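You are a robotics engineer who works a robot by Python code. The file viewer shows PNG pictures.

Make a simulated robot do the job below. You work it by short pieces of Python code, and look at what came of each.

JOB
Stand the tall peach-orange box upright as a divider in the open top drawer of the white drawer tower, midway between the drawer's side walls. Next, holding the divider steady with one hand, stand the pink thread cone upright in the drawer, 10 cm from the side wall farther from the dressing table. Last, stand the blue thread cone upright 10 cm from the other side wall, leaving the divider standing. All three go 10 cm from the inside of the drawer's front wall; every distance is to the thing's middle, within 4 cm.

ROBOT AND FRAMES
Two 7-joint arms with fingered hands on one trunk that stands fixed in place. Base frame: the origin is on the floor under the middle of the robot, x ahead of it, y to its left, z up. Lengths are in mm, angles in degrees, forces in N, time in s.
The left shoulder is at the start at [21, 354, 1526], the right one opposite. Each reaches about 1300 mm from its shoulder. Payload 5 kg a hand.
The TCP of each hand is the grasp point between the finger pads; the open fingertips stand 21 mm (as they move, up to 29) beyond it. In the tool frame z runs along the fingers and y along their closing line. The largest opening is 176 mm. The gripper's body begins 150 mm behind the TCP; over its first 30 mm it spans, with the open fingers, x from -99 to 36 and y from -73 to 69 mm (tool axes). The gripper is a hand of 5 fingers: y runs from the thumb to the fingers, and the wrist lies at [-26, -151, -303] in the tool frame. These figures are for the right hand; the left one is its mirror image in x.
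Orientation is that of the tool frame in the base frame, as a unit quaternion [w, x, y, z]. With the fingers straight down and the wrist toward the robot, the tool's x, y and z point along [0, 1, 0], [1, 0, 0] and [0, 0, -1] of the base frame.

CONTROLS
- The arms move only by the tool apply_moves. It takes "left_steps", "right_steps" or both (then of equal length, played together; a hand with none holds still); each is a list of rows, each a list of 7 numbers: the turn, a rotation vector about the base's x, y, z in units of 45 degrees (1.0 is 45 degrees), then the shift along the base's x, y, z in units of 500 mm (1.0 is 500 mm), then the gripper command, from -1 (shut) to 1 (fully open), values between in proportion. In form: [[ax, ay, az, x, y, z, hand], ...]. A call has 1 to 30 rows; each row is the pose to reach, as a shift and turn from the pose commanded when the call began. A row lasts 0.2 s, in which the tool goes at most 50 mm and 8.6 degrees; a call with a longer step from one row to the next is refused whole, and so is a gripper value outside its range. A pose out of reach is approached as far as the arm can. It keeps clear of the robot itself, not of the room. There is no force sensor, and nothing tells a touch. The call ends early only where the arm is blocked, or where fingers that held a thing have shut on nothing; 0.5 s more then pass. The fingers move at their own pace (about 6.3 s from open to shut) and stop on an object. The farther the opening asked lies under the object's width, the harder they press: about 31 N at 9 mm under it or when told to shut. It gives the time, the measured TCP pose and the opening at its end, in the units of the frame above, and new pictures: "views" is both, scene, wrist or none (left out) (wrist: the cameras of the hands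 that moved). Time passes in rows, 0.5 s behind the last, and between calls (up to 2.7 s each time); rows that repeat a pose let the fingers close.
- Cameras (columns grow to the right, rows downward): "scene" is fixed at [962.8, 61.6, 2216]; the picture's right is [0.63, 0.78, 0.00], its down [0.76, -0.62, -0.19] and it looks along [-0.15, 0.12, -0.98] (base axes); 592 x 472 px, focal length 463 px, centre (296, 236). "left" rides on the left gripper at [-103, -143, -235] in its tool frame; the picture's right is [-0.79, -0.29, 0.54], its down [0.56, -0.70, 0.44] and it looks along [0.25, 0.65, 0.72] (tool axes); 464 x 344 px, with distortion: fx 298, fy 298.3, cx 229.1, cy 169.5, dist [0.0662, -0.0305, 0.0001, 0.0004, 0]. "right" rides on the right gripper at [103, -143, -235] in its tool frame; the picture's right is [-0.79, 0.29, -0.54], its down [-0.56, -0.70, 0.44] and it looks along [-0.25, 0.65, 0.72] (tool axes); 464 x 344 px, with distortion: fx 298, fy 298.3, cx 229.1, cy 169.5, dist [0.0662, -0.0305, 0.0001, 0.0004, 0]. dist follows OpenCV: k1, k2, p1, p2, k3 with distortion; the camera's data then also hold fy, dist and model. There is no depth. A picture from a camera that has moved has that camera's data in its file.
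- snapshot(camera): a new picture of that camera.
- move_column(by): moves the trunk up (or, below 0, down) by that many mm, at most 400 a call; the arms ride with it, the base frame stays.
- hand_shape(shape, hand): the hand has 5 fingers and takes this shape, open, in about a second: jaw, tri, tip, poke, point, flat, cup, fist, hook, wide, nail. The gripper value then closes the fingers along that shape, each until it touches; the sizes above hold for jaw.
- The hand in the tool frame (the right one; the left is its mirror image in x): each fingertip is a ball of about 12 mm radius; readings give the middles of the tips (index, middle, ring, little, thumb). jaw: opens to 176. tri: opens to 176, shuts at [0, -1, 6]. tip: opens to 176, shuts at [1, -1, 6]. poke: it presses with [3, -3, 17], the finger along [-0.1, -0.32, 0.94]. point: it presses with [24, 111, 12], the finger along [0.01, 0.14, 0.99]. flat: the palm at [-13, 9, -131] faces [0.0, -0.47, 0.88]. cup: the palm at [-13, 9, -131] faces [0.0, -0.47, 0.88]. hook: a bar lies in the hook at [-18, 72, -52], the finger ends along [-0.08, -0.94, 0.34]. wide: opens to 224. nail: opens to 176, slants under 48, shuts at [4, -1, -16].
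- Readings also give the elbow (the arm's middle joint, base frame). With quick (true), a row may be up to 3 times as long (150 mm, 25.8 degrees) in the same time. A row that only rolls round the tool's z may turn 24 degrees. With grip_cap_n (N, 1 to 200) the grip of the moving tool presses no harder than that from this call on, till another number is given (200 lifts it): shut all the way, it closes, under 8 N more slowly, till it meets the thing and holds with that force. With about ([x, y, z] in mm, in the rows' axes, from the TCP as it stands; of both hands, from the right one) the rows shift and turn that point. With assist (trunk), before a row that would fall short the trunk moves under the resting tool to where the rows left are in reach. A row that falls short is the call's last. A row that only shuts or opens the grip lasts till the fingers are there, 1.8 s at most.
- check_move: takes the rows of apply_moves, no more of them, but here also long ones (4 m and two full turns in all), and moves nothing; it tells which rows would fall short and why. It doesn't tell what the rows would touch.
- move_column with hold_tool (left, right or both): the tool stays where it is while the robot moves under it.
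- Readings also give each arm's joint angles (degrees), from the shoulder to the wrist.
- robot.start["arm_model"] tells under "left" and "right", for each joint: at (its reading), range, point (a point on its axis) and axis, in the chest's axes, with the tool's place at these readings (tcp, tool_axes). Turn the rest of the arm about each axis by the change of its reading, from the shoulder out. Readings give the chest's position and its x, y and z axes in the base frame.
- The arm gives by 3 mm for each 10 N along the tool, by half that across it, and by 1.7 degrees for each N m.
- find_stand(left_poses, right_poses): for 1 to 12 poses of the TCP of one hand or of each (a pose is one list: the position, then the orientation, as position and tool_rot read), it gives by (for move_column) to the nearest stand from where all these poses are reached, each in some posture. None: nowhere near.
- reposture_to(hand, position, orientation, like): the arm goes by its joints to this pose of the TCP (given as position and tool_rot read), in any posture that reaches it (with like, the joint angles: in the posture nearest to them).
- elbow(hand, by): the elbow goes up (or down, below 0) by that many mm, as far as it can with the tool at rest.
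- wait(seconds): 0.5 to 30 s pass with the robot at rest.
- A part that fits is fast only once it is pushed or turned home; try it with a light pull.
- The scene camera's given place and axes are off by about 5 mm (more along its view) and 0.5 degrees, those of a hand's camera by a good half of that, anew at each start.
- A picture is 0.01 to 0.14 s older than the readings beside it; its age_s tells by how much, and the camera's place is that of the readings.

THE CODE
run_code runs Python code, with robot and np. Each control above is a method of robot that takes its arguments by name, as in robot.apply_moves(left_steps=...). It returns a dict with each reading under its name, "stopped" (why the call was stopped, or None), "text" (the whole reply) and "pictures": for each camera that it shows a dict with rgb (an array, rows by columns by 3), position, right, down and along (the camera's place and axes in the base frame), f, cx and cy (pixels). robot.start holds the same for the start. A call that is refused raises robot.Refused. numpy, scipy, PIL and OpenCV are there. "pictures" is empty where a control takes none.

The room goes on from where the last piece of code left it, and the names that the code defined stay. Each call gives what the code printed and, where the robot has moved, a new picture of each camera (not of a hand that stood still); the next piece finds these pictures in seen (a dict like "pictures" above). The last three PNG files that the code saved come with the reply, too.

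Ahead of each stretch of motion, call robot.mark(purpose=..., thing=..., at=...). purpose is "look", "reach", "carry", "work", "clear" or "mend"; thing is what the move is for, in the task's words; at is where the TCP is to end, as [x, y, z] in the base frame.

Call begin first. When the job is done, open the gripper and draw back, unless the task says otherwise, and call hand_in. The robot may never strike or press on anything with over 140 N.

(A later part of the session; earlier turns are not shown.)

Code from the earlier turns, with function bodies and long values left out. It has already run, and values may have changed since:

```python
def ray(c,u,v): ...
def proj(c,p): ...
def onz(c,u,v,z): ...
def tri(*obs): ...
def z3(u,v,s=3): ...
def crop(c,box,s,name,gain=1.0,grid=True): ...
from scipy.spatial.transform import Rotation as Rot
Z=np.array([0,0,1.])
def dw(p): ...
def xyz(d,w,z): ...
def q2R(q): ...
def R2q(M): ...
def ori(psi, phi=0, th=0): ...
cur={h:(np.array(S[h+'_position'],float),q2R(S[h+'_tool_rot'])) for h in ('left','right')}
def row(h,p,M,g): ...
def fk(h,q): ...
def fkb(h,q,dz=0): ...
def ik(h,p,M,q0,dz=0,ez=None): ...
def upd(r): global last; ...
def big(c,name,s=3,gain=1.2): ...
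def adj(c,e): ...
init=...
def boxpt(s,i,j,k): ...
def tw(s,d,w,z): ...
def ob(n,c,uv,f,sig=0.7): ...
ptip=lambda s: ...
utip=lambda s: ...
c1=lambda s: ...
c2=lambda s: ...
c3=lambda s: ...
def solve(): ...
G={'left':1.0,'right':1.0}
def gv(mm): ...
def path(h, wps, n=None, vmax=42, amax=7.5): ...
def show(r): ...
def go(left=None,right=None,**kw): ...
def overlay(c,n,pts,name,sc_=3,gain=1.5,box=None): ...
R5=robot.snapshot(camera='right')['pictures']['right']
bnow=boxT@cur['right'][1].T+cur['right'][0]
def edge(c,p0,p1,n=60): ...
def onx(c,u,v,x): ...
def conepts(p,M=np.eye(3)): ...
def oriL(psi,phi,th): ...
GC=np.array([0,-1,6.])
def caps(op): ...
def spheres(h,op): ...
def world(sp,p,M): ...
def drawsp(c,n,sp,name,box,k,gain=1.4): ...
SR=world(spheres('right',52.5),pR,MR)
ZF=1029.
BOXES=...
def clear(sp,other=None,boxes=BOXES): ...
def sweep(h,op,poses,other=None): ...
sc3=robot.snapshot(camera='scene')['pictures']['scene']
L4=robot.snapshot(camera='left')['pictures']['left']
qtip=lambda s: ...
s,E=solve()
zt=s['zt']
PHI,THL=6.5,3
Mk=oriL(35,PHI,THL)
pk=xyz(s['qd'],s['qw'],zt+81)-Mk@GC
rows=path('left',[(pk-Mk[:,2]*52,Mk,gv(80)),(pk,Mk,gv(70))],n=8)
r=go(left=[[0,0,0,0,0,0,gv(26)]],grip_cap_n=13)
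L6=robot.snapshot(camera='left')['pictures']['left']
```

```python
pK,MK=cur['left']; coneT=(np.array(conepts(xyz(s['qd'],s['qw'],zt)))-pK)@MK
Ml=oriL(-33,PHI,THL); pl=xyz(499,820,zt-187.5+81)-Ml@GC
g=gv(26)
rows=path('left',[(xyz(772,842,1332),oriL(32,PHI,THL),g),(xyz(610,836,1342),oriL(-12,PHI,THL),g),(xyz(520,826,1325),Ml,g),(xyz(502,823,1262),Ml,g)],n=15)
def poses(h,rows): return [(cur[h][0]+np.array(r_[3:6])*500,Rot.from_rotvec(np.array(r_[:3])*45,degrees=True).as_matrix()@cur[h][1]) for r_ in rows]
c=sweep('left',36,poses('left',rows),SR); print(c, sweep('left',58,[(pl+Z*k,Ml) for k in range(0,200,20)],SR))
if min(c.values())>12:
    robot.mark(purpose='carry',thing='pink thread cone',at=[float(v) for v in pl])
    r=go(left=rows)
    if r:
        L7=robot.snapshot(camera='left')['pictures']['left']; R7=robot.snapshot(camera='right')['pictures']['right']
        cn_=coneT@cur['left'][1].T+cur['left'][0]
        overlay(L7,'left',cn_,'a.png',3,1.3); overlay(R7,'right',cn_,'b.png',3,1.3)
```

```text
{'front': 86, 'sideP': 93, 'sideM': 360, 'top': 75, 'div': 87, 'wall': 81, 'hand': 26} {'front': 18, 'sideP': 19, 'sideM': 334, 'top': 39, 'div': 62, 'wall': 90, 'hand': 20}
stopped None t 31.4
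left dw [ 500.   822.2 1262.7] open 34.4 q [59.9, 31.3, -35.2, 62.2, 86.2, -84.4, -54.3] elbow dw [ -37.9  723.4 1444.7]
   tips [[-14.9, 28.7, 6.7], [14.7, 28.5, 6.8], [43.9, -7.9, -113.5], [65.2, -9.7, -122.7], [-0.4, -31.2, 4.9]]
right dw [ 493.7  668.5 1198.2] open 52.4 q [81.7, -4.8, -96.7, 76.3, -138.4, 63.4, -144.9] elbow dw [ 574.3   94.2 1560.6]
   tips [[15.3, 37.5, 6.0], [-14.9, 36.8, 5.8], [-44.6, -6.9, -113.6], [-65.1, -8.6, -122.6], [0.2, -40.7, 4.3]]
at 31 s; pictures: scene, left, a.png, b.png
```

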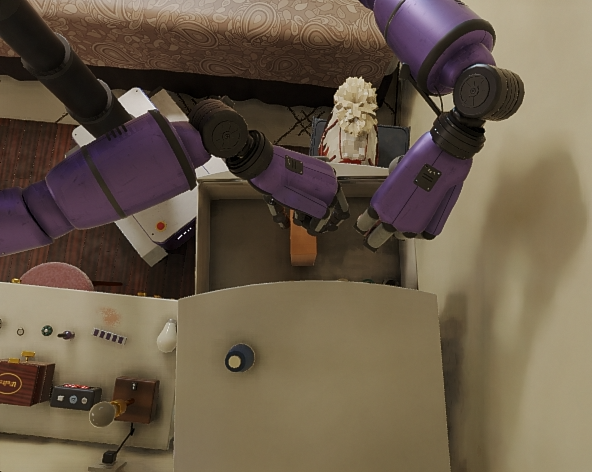

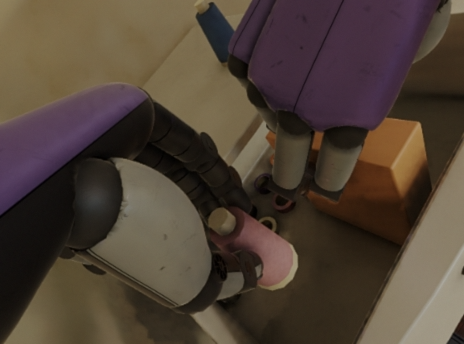

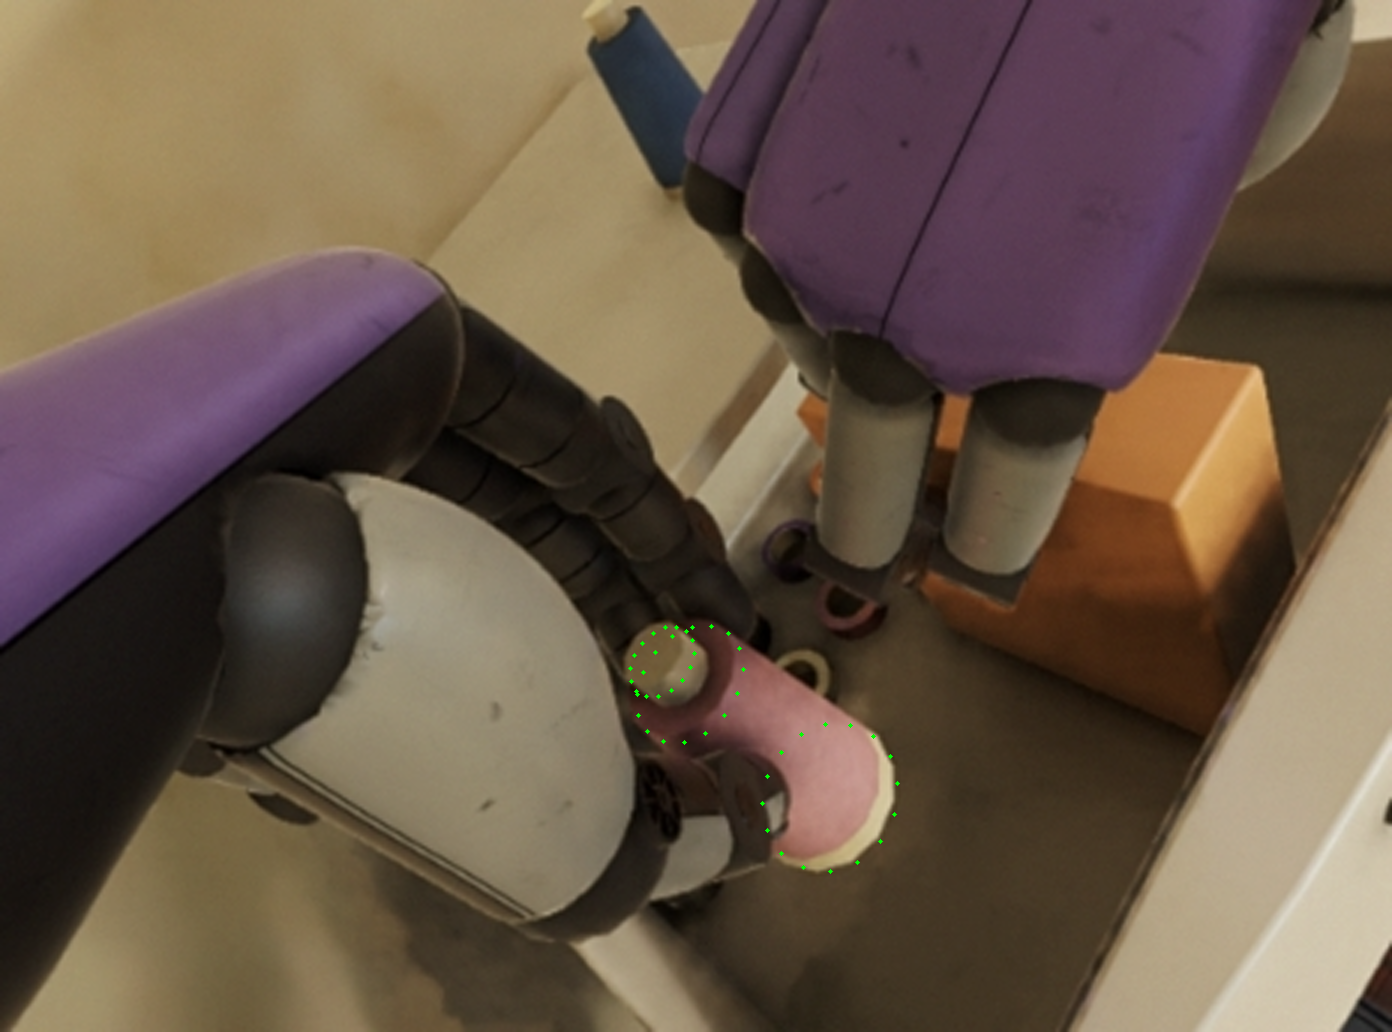

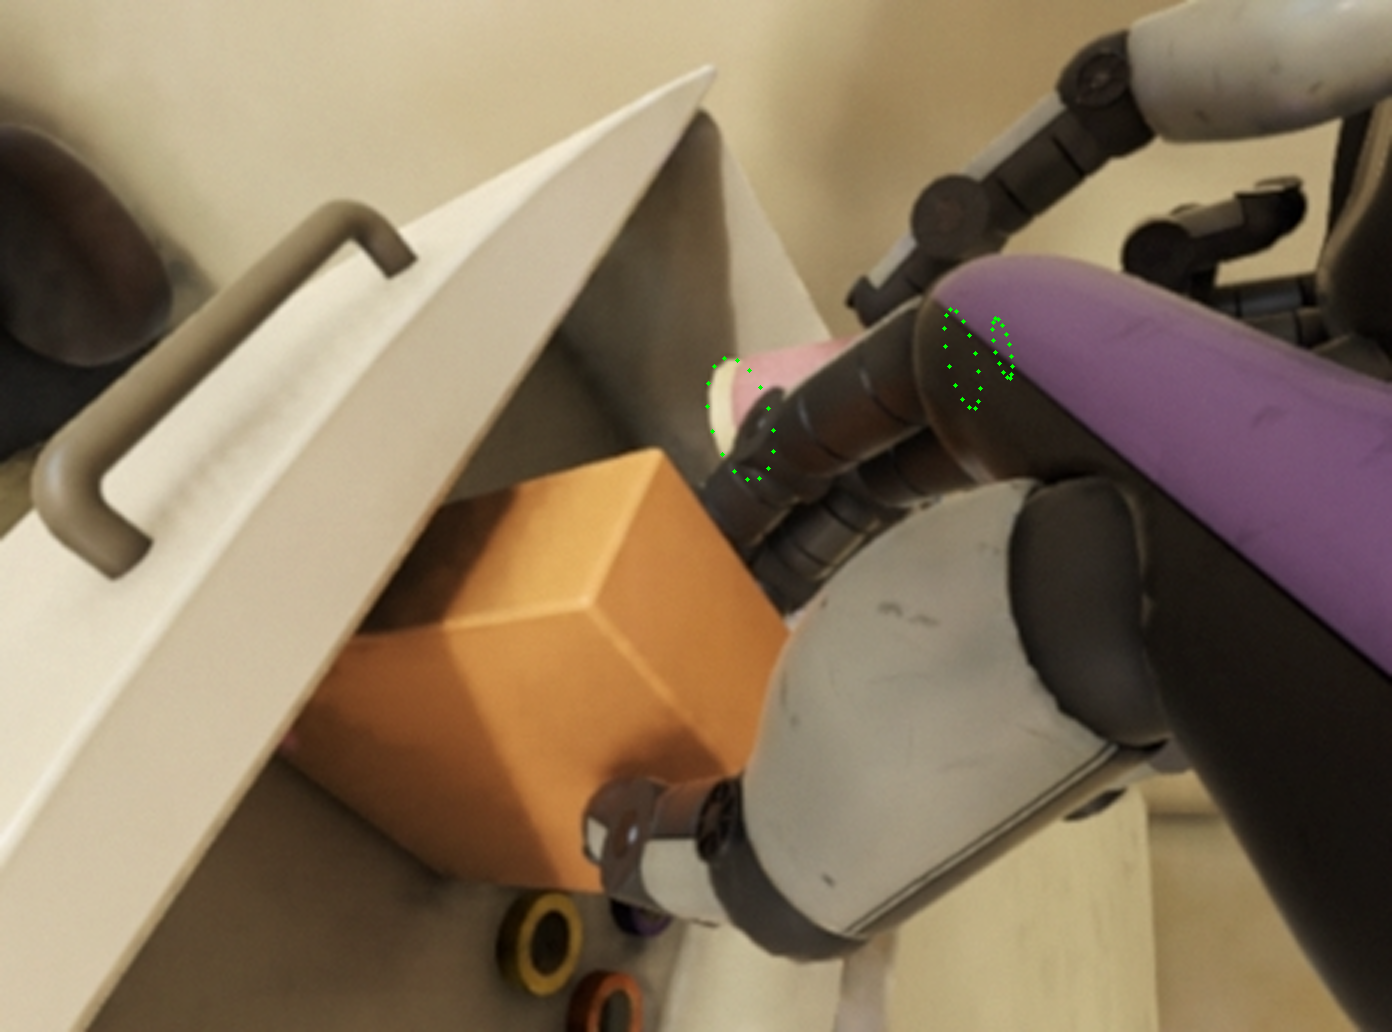

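```python
drawsp(R7,'right',world(spheres('left',34.4),*cur['left']),'c.png',(230,0,464,150),5,1.3)
rows=path('left',[(pl+Z*12,Ml,g)],n=7)+[row('left',pl+Z*k,Ml,g) for k in (6,2,-1.5)]
r=go(left=rows)
if r:
    print('aim',dw(pl)-[0,0,1.5],Rot.from_matrix(cur['left'][1]@Ml.T).as_rotvec(degrees=True))
    L8=robot.snapshot(camera='left')['pictures']['left']; R8=robot.snapshot(camera='right')['pictures']['right']
    cn_=coneT@cur['left'][1].T+cur['left'][0]
    overlay(L8,'left',cn_,'a.png',3,1.8); overlay(R8,'right',cn_,'b.png',3,1.5)
```

```text
stopped None t 33.8
left dw [ 502.   819.4 1116.4] open 34.4 q [53.3, 28.8, -36.3, 55.6, 85.1, -76.5, -63.9] elbow dw [ -39.5  697.  1392.5]
   tips [[-14.9, 28.7, 6.7], [14.7, 28.5, 6.8], [43.9, -7.9, -113.5], [65.2, -9.7, -122.7], [-0.4, -31.2, 4.9]]
right dw [ 493.7  668.3 1198.2] open 52.4 q [81.7, -4.8, -96.7, 76.3, -138.4, 63.4, -145.0] elbow dw [ 574.3   94.2 1560.6]
   tips [[15.3, 37.5, 6.0], [-14.9, 36.8, 5.8], [-44.6, -6.9, -113.6], [-65.1, -8.6, -122.6], [0.2, -40.7, 4.3]]
aim [ 499.4  820.1 1115.8] [-0.1 -0.2  0. ]
at 34 s; pictures: scene, left, c.png, a.png, b.png
```

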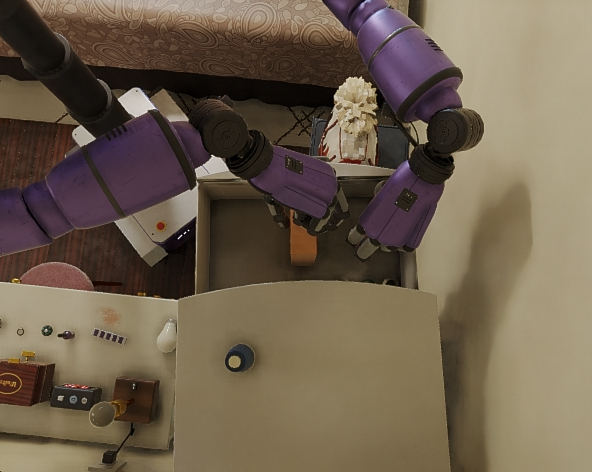

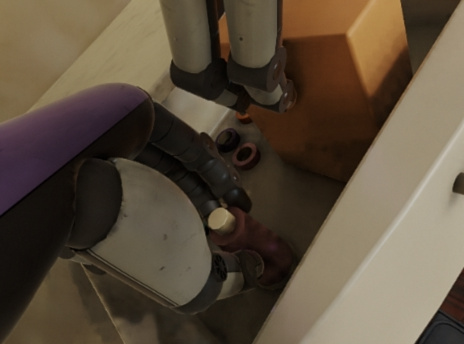

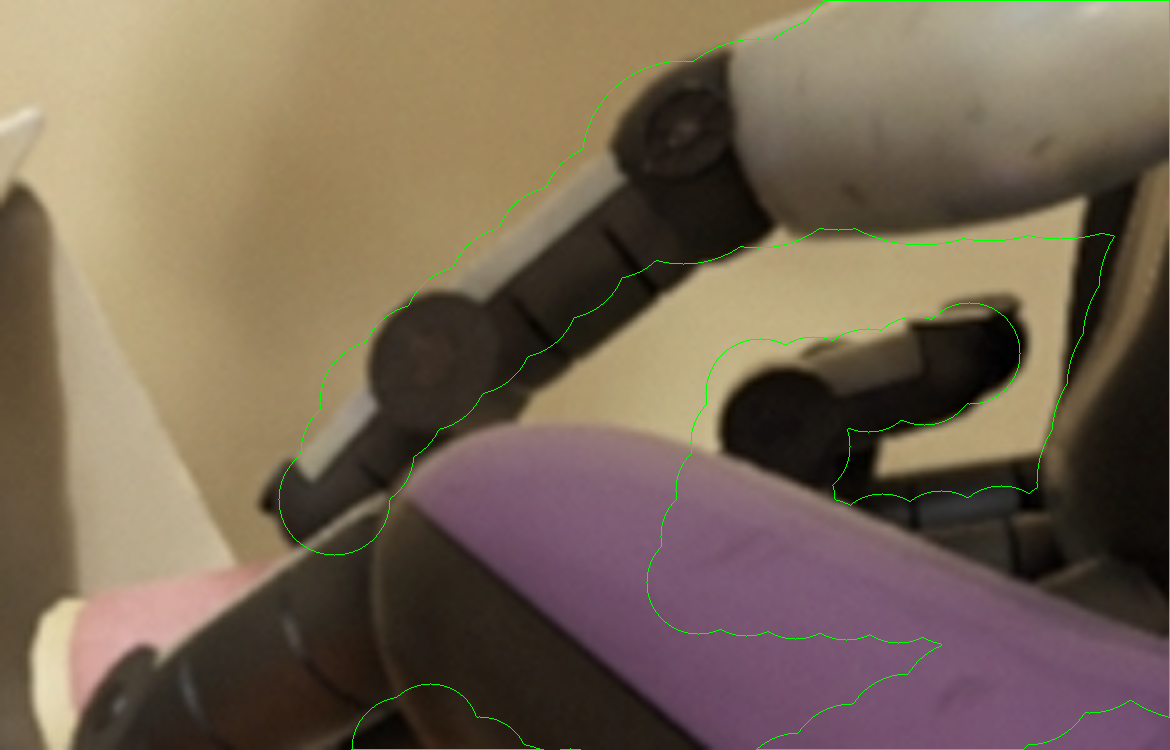

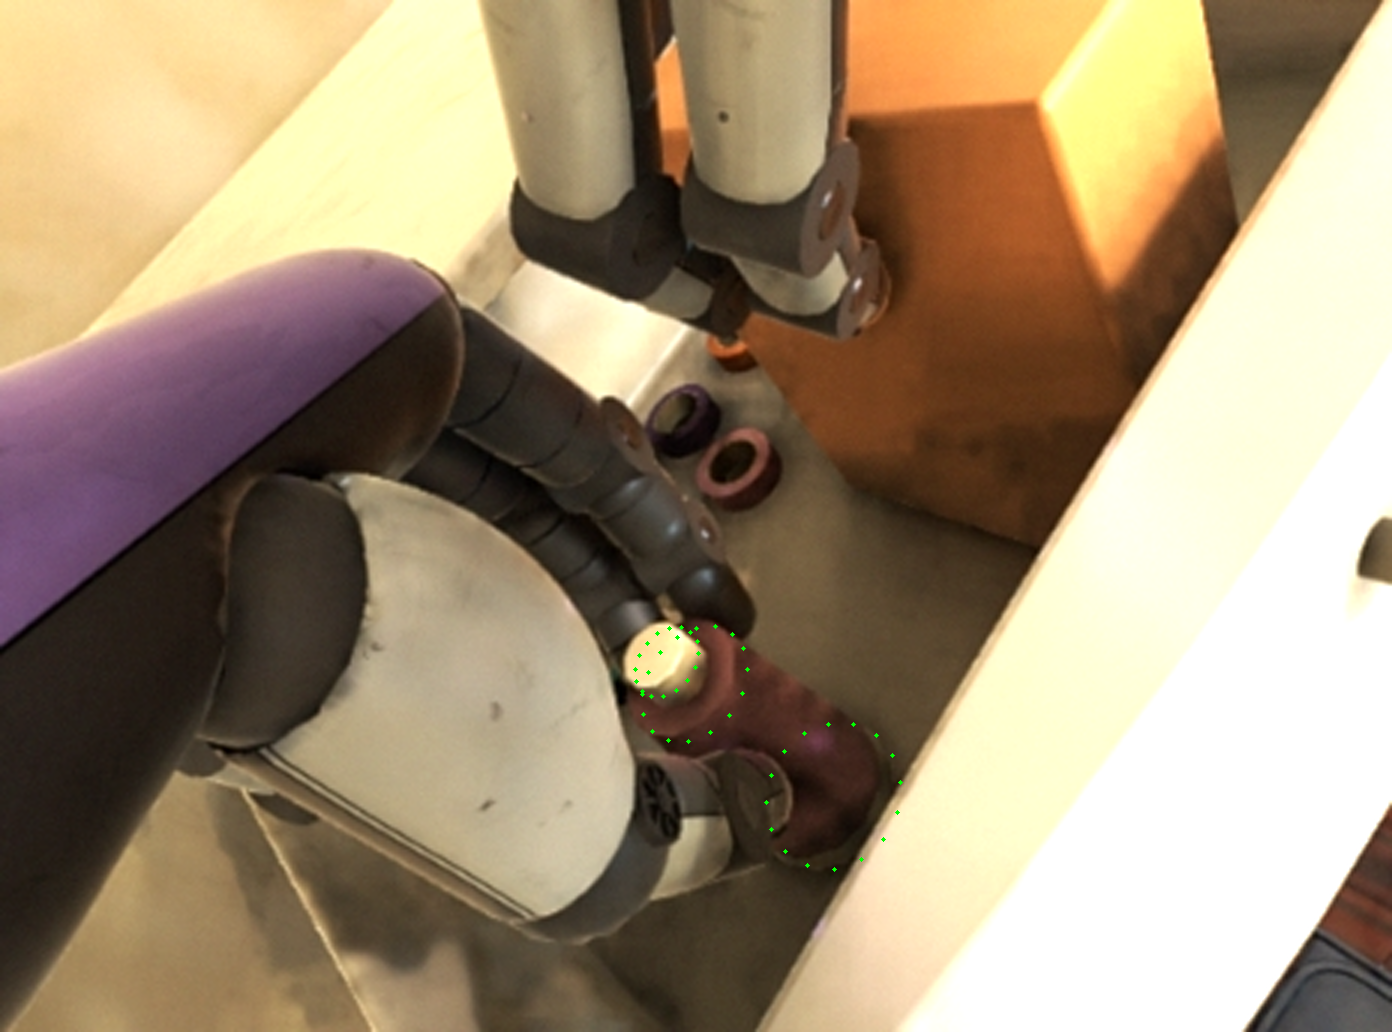

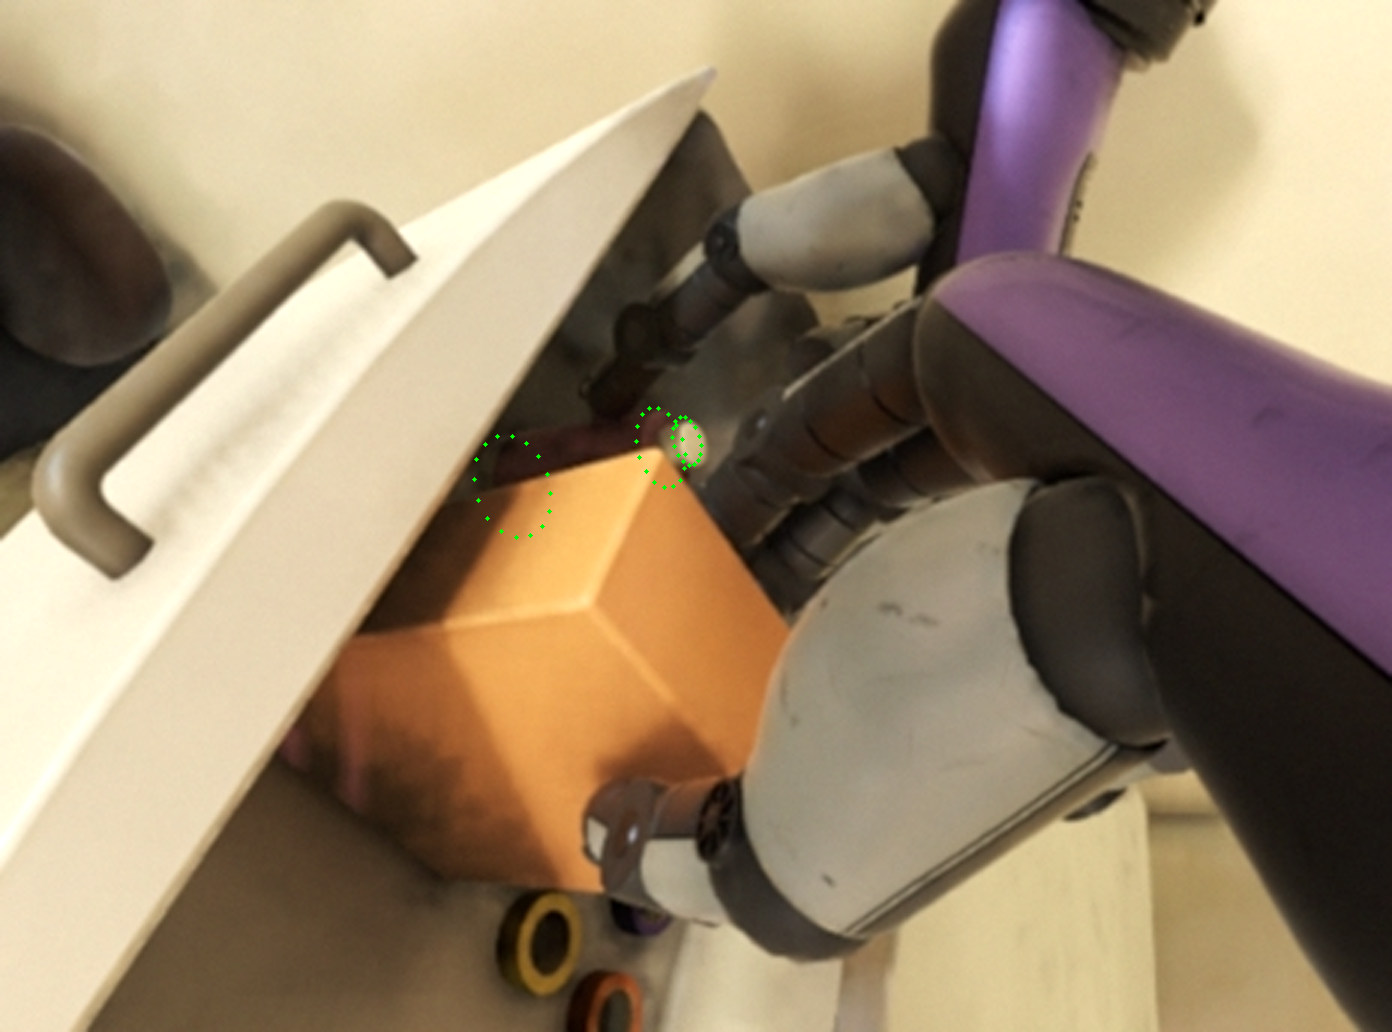

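```python
p0,M0=cur['left']; park=xyz(430,835,1370)
robot.mark(purpose='clear',thing='pink thread cone',at=[float(v) for v in park])
G['left']=gv(58)
rows=[[0,0,0,0,0,0,gv(58)]]+path('left',[(p0+Z*50,M0,gv(58)),(p0+xyz(-3,3,140),M0,gv(60)),(park,M0,gv(75))],n=12)
print(sweep('left',62,poses('left',rows),SR))
r=go(left=rows)
if r:
    L9=robot.snapshot(camera='left')['pictures']['left']
    overlay(L9,'left',list(cn_)+conepts(xyz(s['ud'],s['uw'],zt)),'a.png',3,1.5)
```

```text
{'front': 20, 'sideP': 19, 'sideM': 332, 'top': 35, 'div': 60, 'wall': 83, 'hand': 21}
stopped None t 37.7
left dw [ 428.8  835.4 1369.5] open 74.6 q [62.0, 39.1, -32.4, 72.5, 90.7, -90.6, -47.4] elbow dw [ -91.8  751.8 1474.7]
   tips [[-14.6, 50.3, 7.1], [15.0, 50.1, 6.7], [44.1, -12.0, -96.7], [63.3, -13.8, -108.0], [1.2, -50.7, 5.2]]
right dw [ 493.5  668.4 1198.2] open 52.4 q [81.7, -4.8, -96.7, 76.3, -138.3, 63.5, -145.0] elbow dw [ 574.3   94.2 1560.6]
   tips [[15.3, 37.5, 6.0], [-14.9, 36.8, 5.8], [-44.6, -6.9, -113.6], [-65.1, -8.6, -122.6], [0.2, -40.7, 4.3]]
at 38 s; pictures: scene, left, a.png
```

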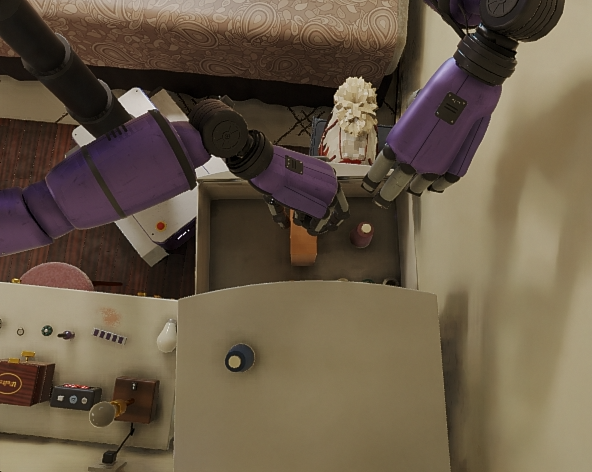

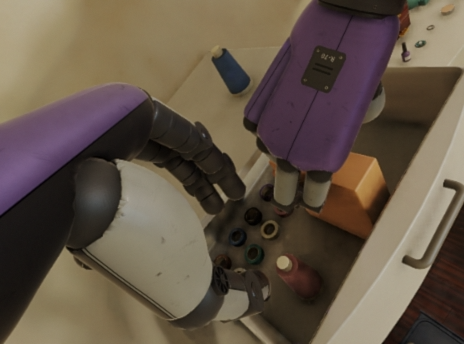

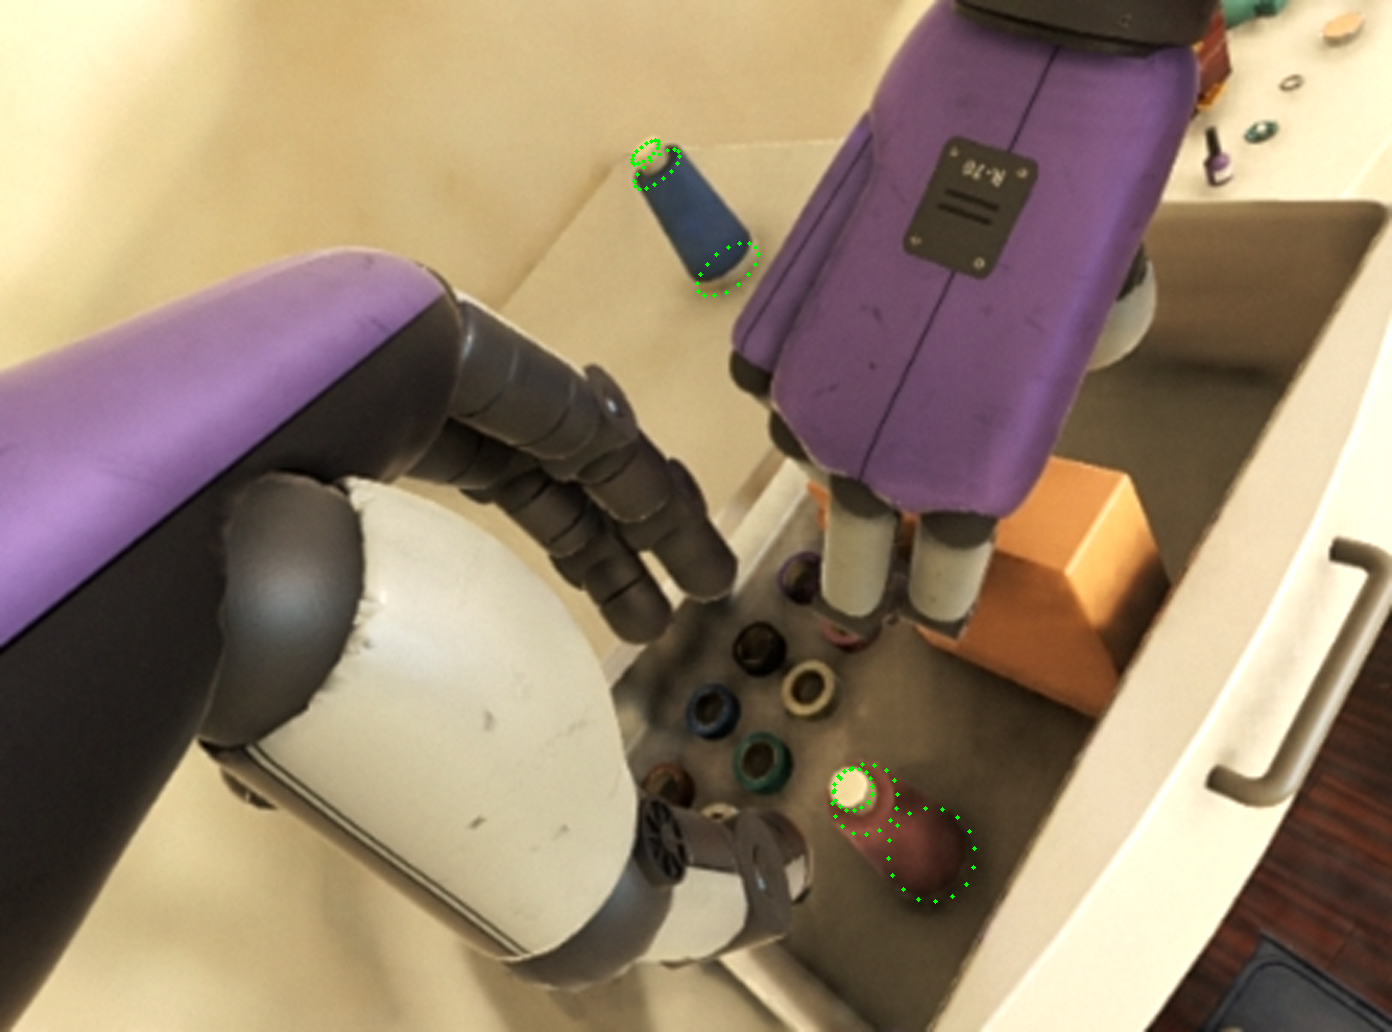

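```python
SL=world(spheres('left',75),*cur['left'])
for th in (0,-5):
    for psi in (10,20,30,40,50):
        M=ori(psi,0,th); p=xyz(494,525,ZF+82)-M@GC
        print(th,psi,sweep('right',58,[(p+Z*k,M) for k in (0,30,60,90,120)],SL))
MU=ori(33,0,-2); pu=xyz(s['ud'],s['uw'],zt+80)-MU@np.array([0,0,6.]); pv=xyz(494,525,zt-187.5+80)-MU@np.array([0,0,6.])
p0,M0=cur['right']; G['right']=gv(84)
rowsR=[[0,0,0,0,0,3/500,gv(84)]]+path('right',[(p0+xyz(-2,0,62),M0,gv(84)),(xyz(560,635,1345),ori(72,0,-17),gv(84)),(xyz(730,545,1385),ori(40,0,-4),gv(84)),(pu+Z*66,MU,gv(82))],n=17)
print(robot.check_move(right_steps=rowsR+[row('right',pu,MU,0),row('right',pu+Z*30,MU,0),row('right',pv+Z*220,MU,0),row('right',pv,MU,0)])['text'])
BOXES['blue']=((760,502,1217),(816,558,1333))
for (p,M) in poses('right',rowsR): print(dw(p),sweep('right',84,[(p,M)],SL))
```

```text
0 10 {'front': 12, 'sideP': 333, 'sideM': 19, 'top': 33, 'div': 70, 'wall': 462, 'hand': 189}
0 20 {'front': 14, 'sideP': 340, 'sideM': 25, 'top': 34, 'div': 59, 'wall': 488, 'hand': 204}
0 30 {'front': 18, 'sideP': 330, 'sideM': 30, 'top': 38, 'div': 49, 'wall': 478, 'hand': 196}
0 40 {'front': 24, 'sideP': 320, 'sideM': 34, 'top': 44, 'div': 39, 'wall': 470, 'hand': 189}
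0 50 {'front': 32, 'sideP': 313, 'sideM': 32, 'top': 43, 'div': 32, 'wall': 464, 'hand': 183}
-5 10 {'front': 10, 'sideP': 311, 'sideM': 27, 'top': 34, 'div': 58, 'wall': 442, 'hand': 174}
-5 20 {'front': 11, 'sideP': 335, 'sideM': 33, 'top': 36, 'div': 50, 'wall': 473, 'hand': 192}
-5 30 {'front': 14, 'sideP': 325, 'sideM': 39, 'top': 40, 'div': 44, 'wall': 474, 'hand': 185}
-5 40 {'front': 19, 'sideP': 316, 'sideM': 42, 'top': 47, 'div': 35, 'wall': 467, 'hand': 178}
-5 50 {'front': 26, 'sideP': 309, 'sideM': 36, 'top': 53, 'div': 28, 'wall': 461, 'hand': 174}
every row is in reach
right fingertips at the last pose, as now bent (base frame): [[751.0, 124.0, 1105.0], [749.0, 94.0, 1107.0], [703.0, 72.0, 1227.0], [699.0, 52.0, 1237.0], [672.0, 115.0, 1107.0]]
[ 493.5  668.4 1201.2] {'front': 68, 'sideP': 159, 'sideM': 159, 'top': 105, 'div': 11, 'blue': 247, 'wall': 300, 'hand': 48}
[ 492.9  668.4 1205.8] {'front': 69, 'sideP': 161, 'sideM': 160, 'top': 106, 'div': 11, 'blue': 248, 'wall': 300, 'hand': 46}
[ 492.   668.4 1222.8] {'front': 75, 'sideP': 167, 'sideM': 164, 'top': 107, 'div': 11, 'blue': 249, 'wall': 300, 'hand': 39}
[ 491.5  668.4 1247.7] {'front': 85, 'sideP': 177, 'sideM': 173, 'top': 111, 'div': 12, 'blue': 251, 'wall': 300, 'hand': 33}
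[ 494.   667.2 1275.1] {'front': 104, 'sideP': 191, 'sideM': 185, 'top': 115, 'div': 28, 'blue': 249, 'wall': 301, 'hand': 27}
[ 509.2  659.9 1302.3] {'front': 136, 'sideP': 211, 'sideM': 196, 'top': 114, 'div': 50, 'blue': 232, 'wall': 306, 'hand': 29}
[ 532.3  648.7 1326.3] {'front': 167, 'sideP': 234, 'sideM': 204, 'top': 114, 'div': 73, 'blue': 210, 'wall': 315, 'hand': 41}
[ 556.5  636.8 1343.2] {'front': 193, 'sideP': 255, 'sideM': 207, 'top': 117, 'div': 90, 'blue': 187, 'wall': 325, 'hand': 62}
[ 579.   624.8 1353.5] {'front': 213, 'sideP': 272, 'sideM': 208, 'top': 120, 'div': 102, 'blue': 167, 'wall': 337, 'hand': 90}
[ 603.7  610.2 1362.7] {'front': 234, 'sideP': 291, 'sideM': 207, 'top': 124, 'div': 118, 'blue': 139, 'wall': 351, 'hand': 125}
[ 630.1  594.3 1370.8] {'front': 255, 'sideP': 310, 'sideM': 205, 'top': 132, 'div': 139, 'blue': 106, 'wall': 365, 'hand': 163}
[ 657.8  578.2 1377.3] {'front': 276, 'sideP': 329, 'sideM': 204, 'top': 139, 'div': 163, 'blue': 75, 'wall': 380, 'hand': 201}
[ 686.2  563.2 1382. ] {'front': 298, 'sideP': 348, 'sideM': 203, 'top': 144, 'div': 188, 'blue': 49, 'wall': 395, 'hand': 231}
[ 714.6  550.5 1384.6] {'front': 320, 'sideP': 366, 'sideM': 202, 'top': 147, 'div': 206, 'blue': 37, 'wall': 408, 'hand': 241}
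[ 742.7  541.2 1383.9] {'front': 340, 'sideP': 381, 'sideM': 199, 'top': 147, 'div': 221, 'blue': 33, 'wall': 418, 'hand': 251}
[ 766.2  535.2 1377.7] {'front': 355, 'sideP': 390, 'sideM': 193, 'top': 140, 'div': 232, 'blue': 26, 'wall': 424, 'hand': 259}
[ 781.4  531.9 1372.2] {'front': 364, 'sideP': 396, 'sideM': 189, 'top': 135, 'div': 239, 'blue': 24, 'wall': 428, 'hand': 264}
[ 788.1  530.6 1369.7] {'front': 368, 'sideP': 398, 'sideM': 188, 'top': 133, 'div': 242, 'blue': 22, 'wall': 429, 'hand': 266}
at 38 s; pictures: scene
```

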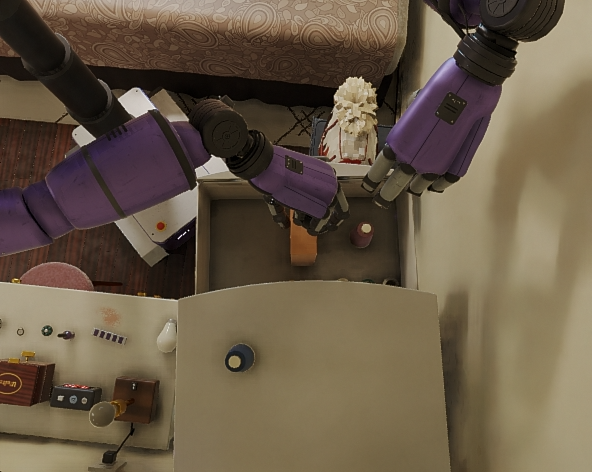

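```python
MU=ori(40,0,0); pu=xyz(s['ud'],s['uw'],zt+80)-MU@np.array([0,0,6.]); pv=xyz(493,525,zt-187.5+80)-MU@np.array([0,0,6.])
robot.mark(purpose='clear',thing='peach-orange box',at=[float(v) for v in cur['right'][0]])
r=go(right=[[0,0,0,0,0,4/500,gv(42)],[0,0,0,0,0,4/500,gv(84)]])
if r and r['right_gripper_width']>78:
    p0,M0=cur['right']
    robot.mark(purpose='reach',thing='blue thread cone',at=[float(v) for v in pu])
    rowsR=path('right',[(p0+xyz(2,0,62),M0,gv(84)),(xyz(570,622,1340),ori(75,0,-16),gv(84)),(xyz(730,545,1385),ori(47,0,-3),gv(84)),(pu+Z*66,MU,gv(80))],n=16)
    r=go(right=rowsR)
    if r:
        R9=robot.snapshot(camera='right')['pictures']['right']; L10=robot.snapshot(camera='left')['pictures']['left']
        overlay(R9,'right',conepts(xyz(s['ud'],s['uw'],zt)),'a.png',3,1.4); overlay(L10,'left',list(bnow)+conepts(xyz(s['ud'],s['uw'],zt)),'b.png',3,1.4)
```

```text
stopped None t 39.6
left dw [ 429.9  836.2 1369.6] open 74.6 q [62.1, 39.0, -32.5, 72.2, 90.7, -90.7, -47.5] elbow dw [ -91.8  751.8 1474.7]
   tips [[-14.6, 50.3, 7.1], [15.0, 50.1, 6.7], [44.1, -12.0, -96.7], [63.3, -13.8, -108.0], [1.2, -50.7, 5.2]]
right dw [ 493.1  668.5 1198.5] open 84.3 q [81.8, -4.8, -96.7, 76.5, -138.3, 63.5, -144.8] elbow dw [ 572.9   92.6 1562.2]
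   tips [[14.7, 55.6, 6.8], [-15.6, 54.7, 5.2], [-43.0, -11.6, -97.8], [-63.3, -15.3, -108.4], [-1.6, -56.6, 4.5]]
stopped None t 43.3
left dw [ 430.2  835.7 1369.6] open 74.6 q [62.1, 39.0, -32.5, 72.3, 90.7, -90.7, -47.5] elbow dw [ -91.8  751.8 1474.7]
   tips [[-14.6, 50.3, 7.1], [15.0, 50.1, 6.7], [44.1, -12.0, -96.7], [63.3, -13.8, -108.0], [1.2, -50.7, 5.2]]
right dw [ 788.9  529.3 1368.8] open 81.3 q [87.5, 17.6, -80.3, 77.0, -126.0, 76.8, -122.3] elbow dw [ 688.4  -64.4 1621.4]
   tips [[14.7, 53.0, 6.8], [-15.2, 52.8, 5.9], [-42.9, -13.7, -96.5], [-63.2, -15.1, -107.7], [0.2, -53.6, 5.5]]
at 43 s; pictures: scene, right, a.png, b.png
```

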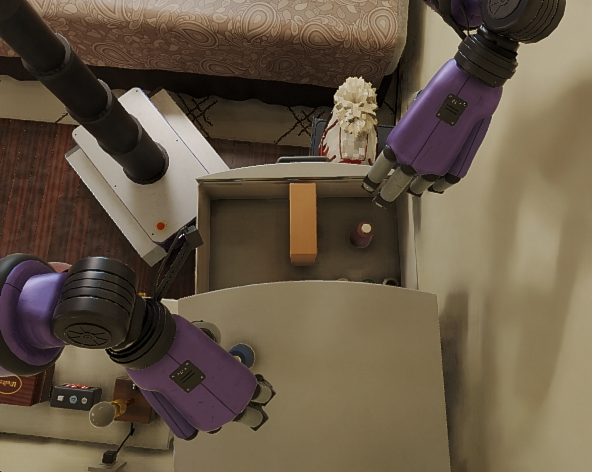

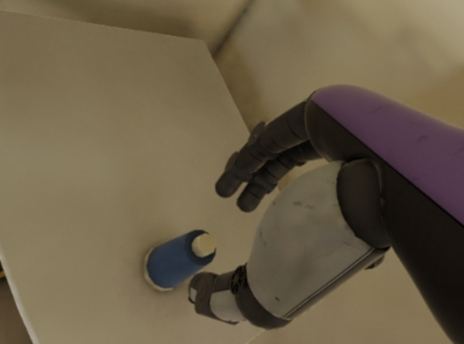

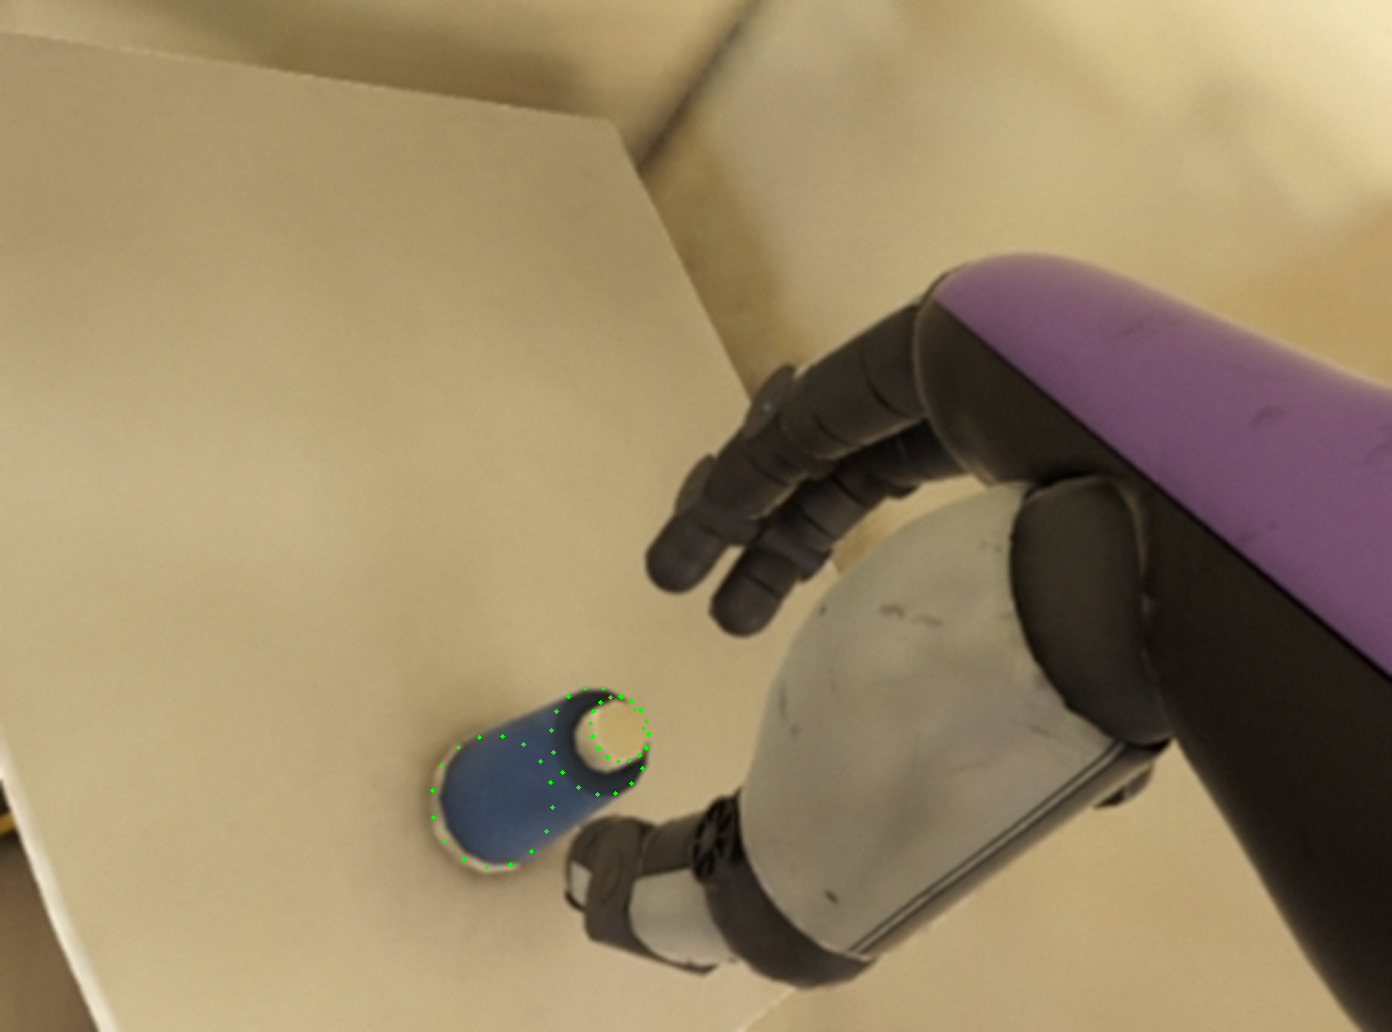

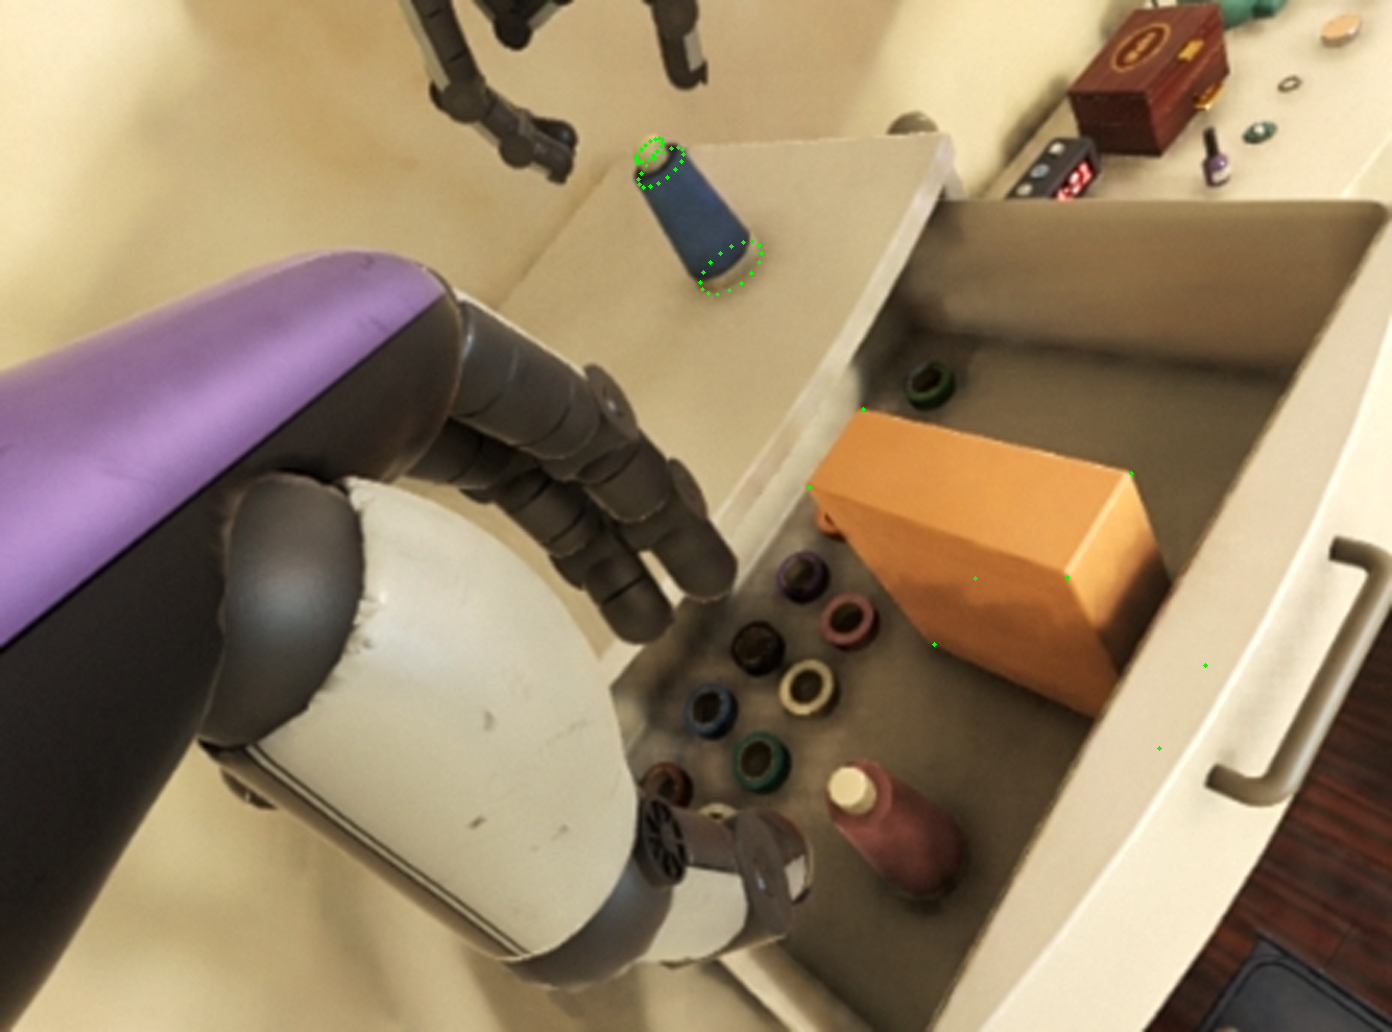

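```python
rows=path('right',[(pu,MU,gv(68))],n=5)+[row('right',pu,MU,gv(26))]
r=go(right=rows,grip_cap_n=13)
R10=robot.snapshot(camera='right')['pictures']['right']
overlay(R10,'right',conepts(xyz(s['ud'],s['uw'],zt)),'a.png',6,1.5,(130,150,300,330))
```

```text
stopped None t 46.1
left dw [ 430.1  835.8 1369.6] open 74.6 q [62.1, 39.0, -32.5, 72.3, 90.7, -90.7, -47.5] elbow dw [ -91.8  751.8 1474.7]
   tips [[-14.6, 50.3, 7.1], [15.0, 50.1, 6.7], [44.1, -12.0, -96.7], [63.3, -13.8, -108.0], [1.2, -50.7, 5.2]]
right dw [ 787.6  530.6 1303.1] open 35.4 q [84.0, 17.5, -82.8, 76.9, -129.2, 73.6, -119.7] elbow dw [ 689.   -60.7 1588.5]
   tips [[15.1, 28.8, 7.2], [-15.3, 29.6, 6.7], [-42.5, -11.4, -106.6], [-62.9, -11.4, -117.1], [-0.2, -31.9, 5.0]]
at 46 s; pictures: scene, right, a.png
```

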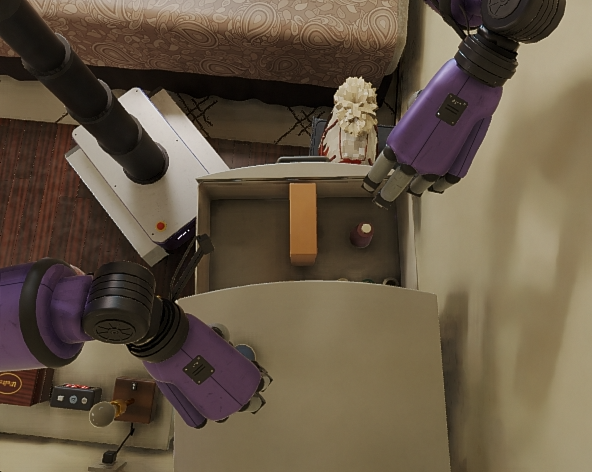

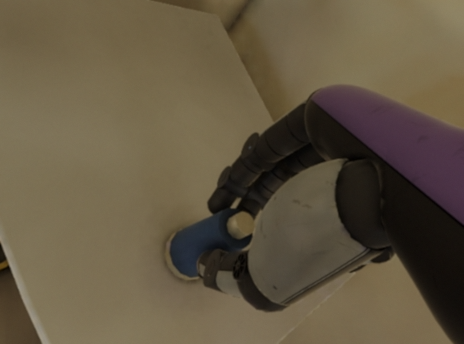

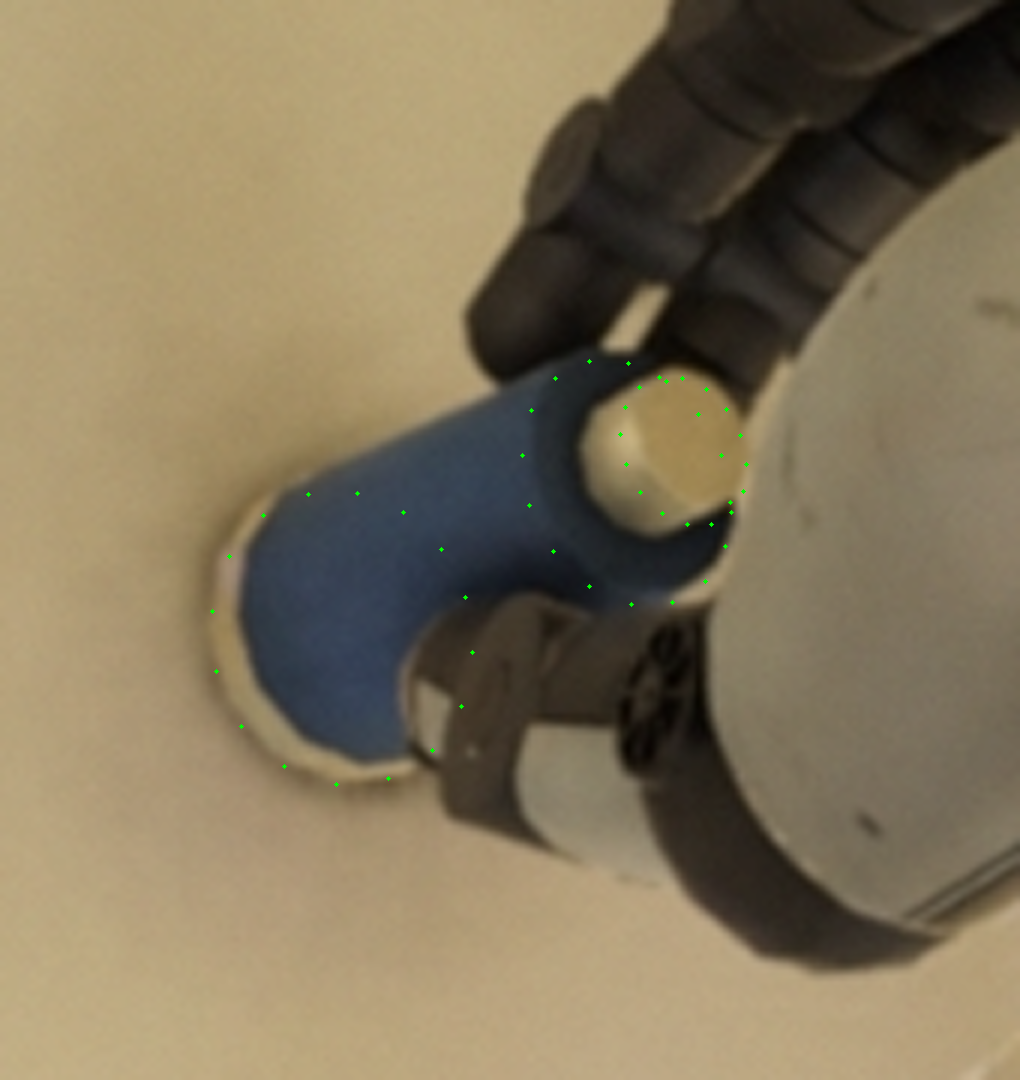

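```python
BOXES.pop('blue',None)
pU,MUm=cur['right']; blueT=(np.array(conepts(xyz(s['ud'],s['uw'],zt)))-pU)@MUm
g=gv(26)
rows=path('right',[(xyz(782,530,1330),MU,g),(xyz(600,527,1338),MU,g),(xyz(512,525,1305),MU,g),(xyz(494,525,1220),MU,g),(pv+Z*12,MU,g)],n=18)+[row('right',pv+Z*k,MU,g) for k in (6,2,-1.5)]
c=sweep('right',36,poses('right',rows),SL); print(c)
print('cone',min(min(clear(np.c_[blueT@M.T+p,np.zeros(len(blueT))]).values()) for p,M in poses('right',rows)[3:]))
if min(c.values())>15:
    robot.mark(purpose='carry',thing='blue thread cone',at=[float(v) for v in pv])
    r=go(right=rows)
    if r:
        print('aim',dw(pv)-[0,0,1.5])
        R11=robot.snapshot(camera='right')['pictures']['right']; L11=robot.snapshot(camera='left')['pictures']['left']
        bn=blueT@cur['right'][1].T+cur['right'][0]
        overlay(R11,'right',bn,'a.png',3,1.8); overlay(L11,'left',bn,'b.png',3,1.5)
```

```text
{'front': 27, 'sideP': 326, 'sideM': 32, 'top': 49, 'div': 45, 'wall': 436, 'hand': 187}
cone 31.00631743134477
stopped None t 51.2
left dw [ 429.9  835.8 1369.6] open 74.6 q [62.1, 39.0, -32.5, 72.2, 90.6, -90.7, -47.5] elbow dw [ -91.8  751.8 1474.7]
   tips [[-14.6, 50.3, 7.1], [15.0, 50.1, 6.7], [44.1, -12.0, -96.7], [63.3, -13.8, -108.0], [1.2, -50.7, 5.2]]
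right dw [ 494.5  525.5 1116.7] open 36.6 q [72.0, 6.8, -94.3, 93.5, -146.1, 83.5, -90.2] elbow dw [ 621.4    8.5 1481.1]
   tips [[15.1, 28.8, 7.2], [-16.0, 28.9, 6.6], [-44.1, -7.8, -115.3], [-64.3, -9.0, -124.3], [2.0, -30.8, 4.8]]
aim [ 493.   525.  1114.7]
at 51 s; pictures: scene, right, a.png, b.png
```

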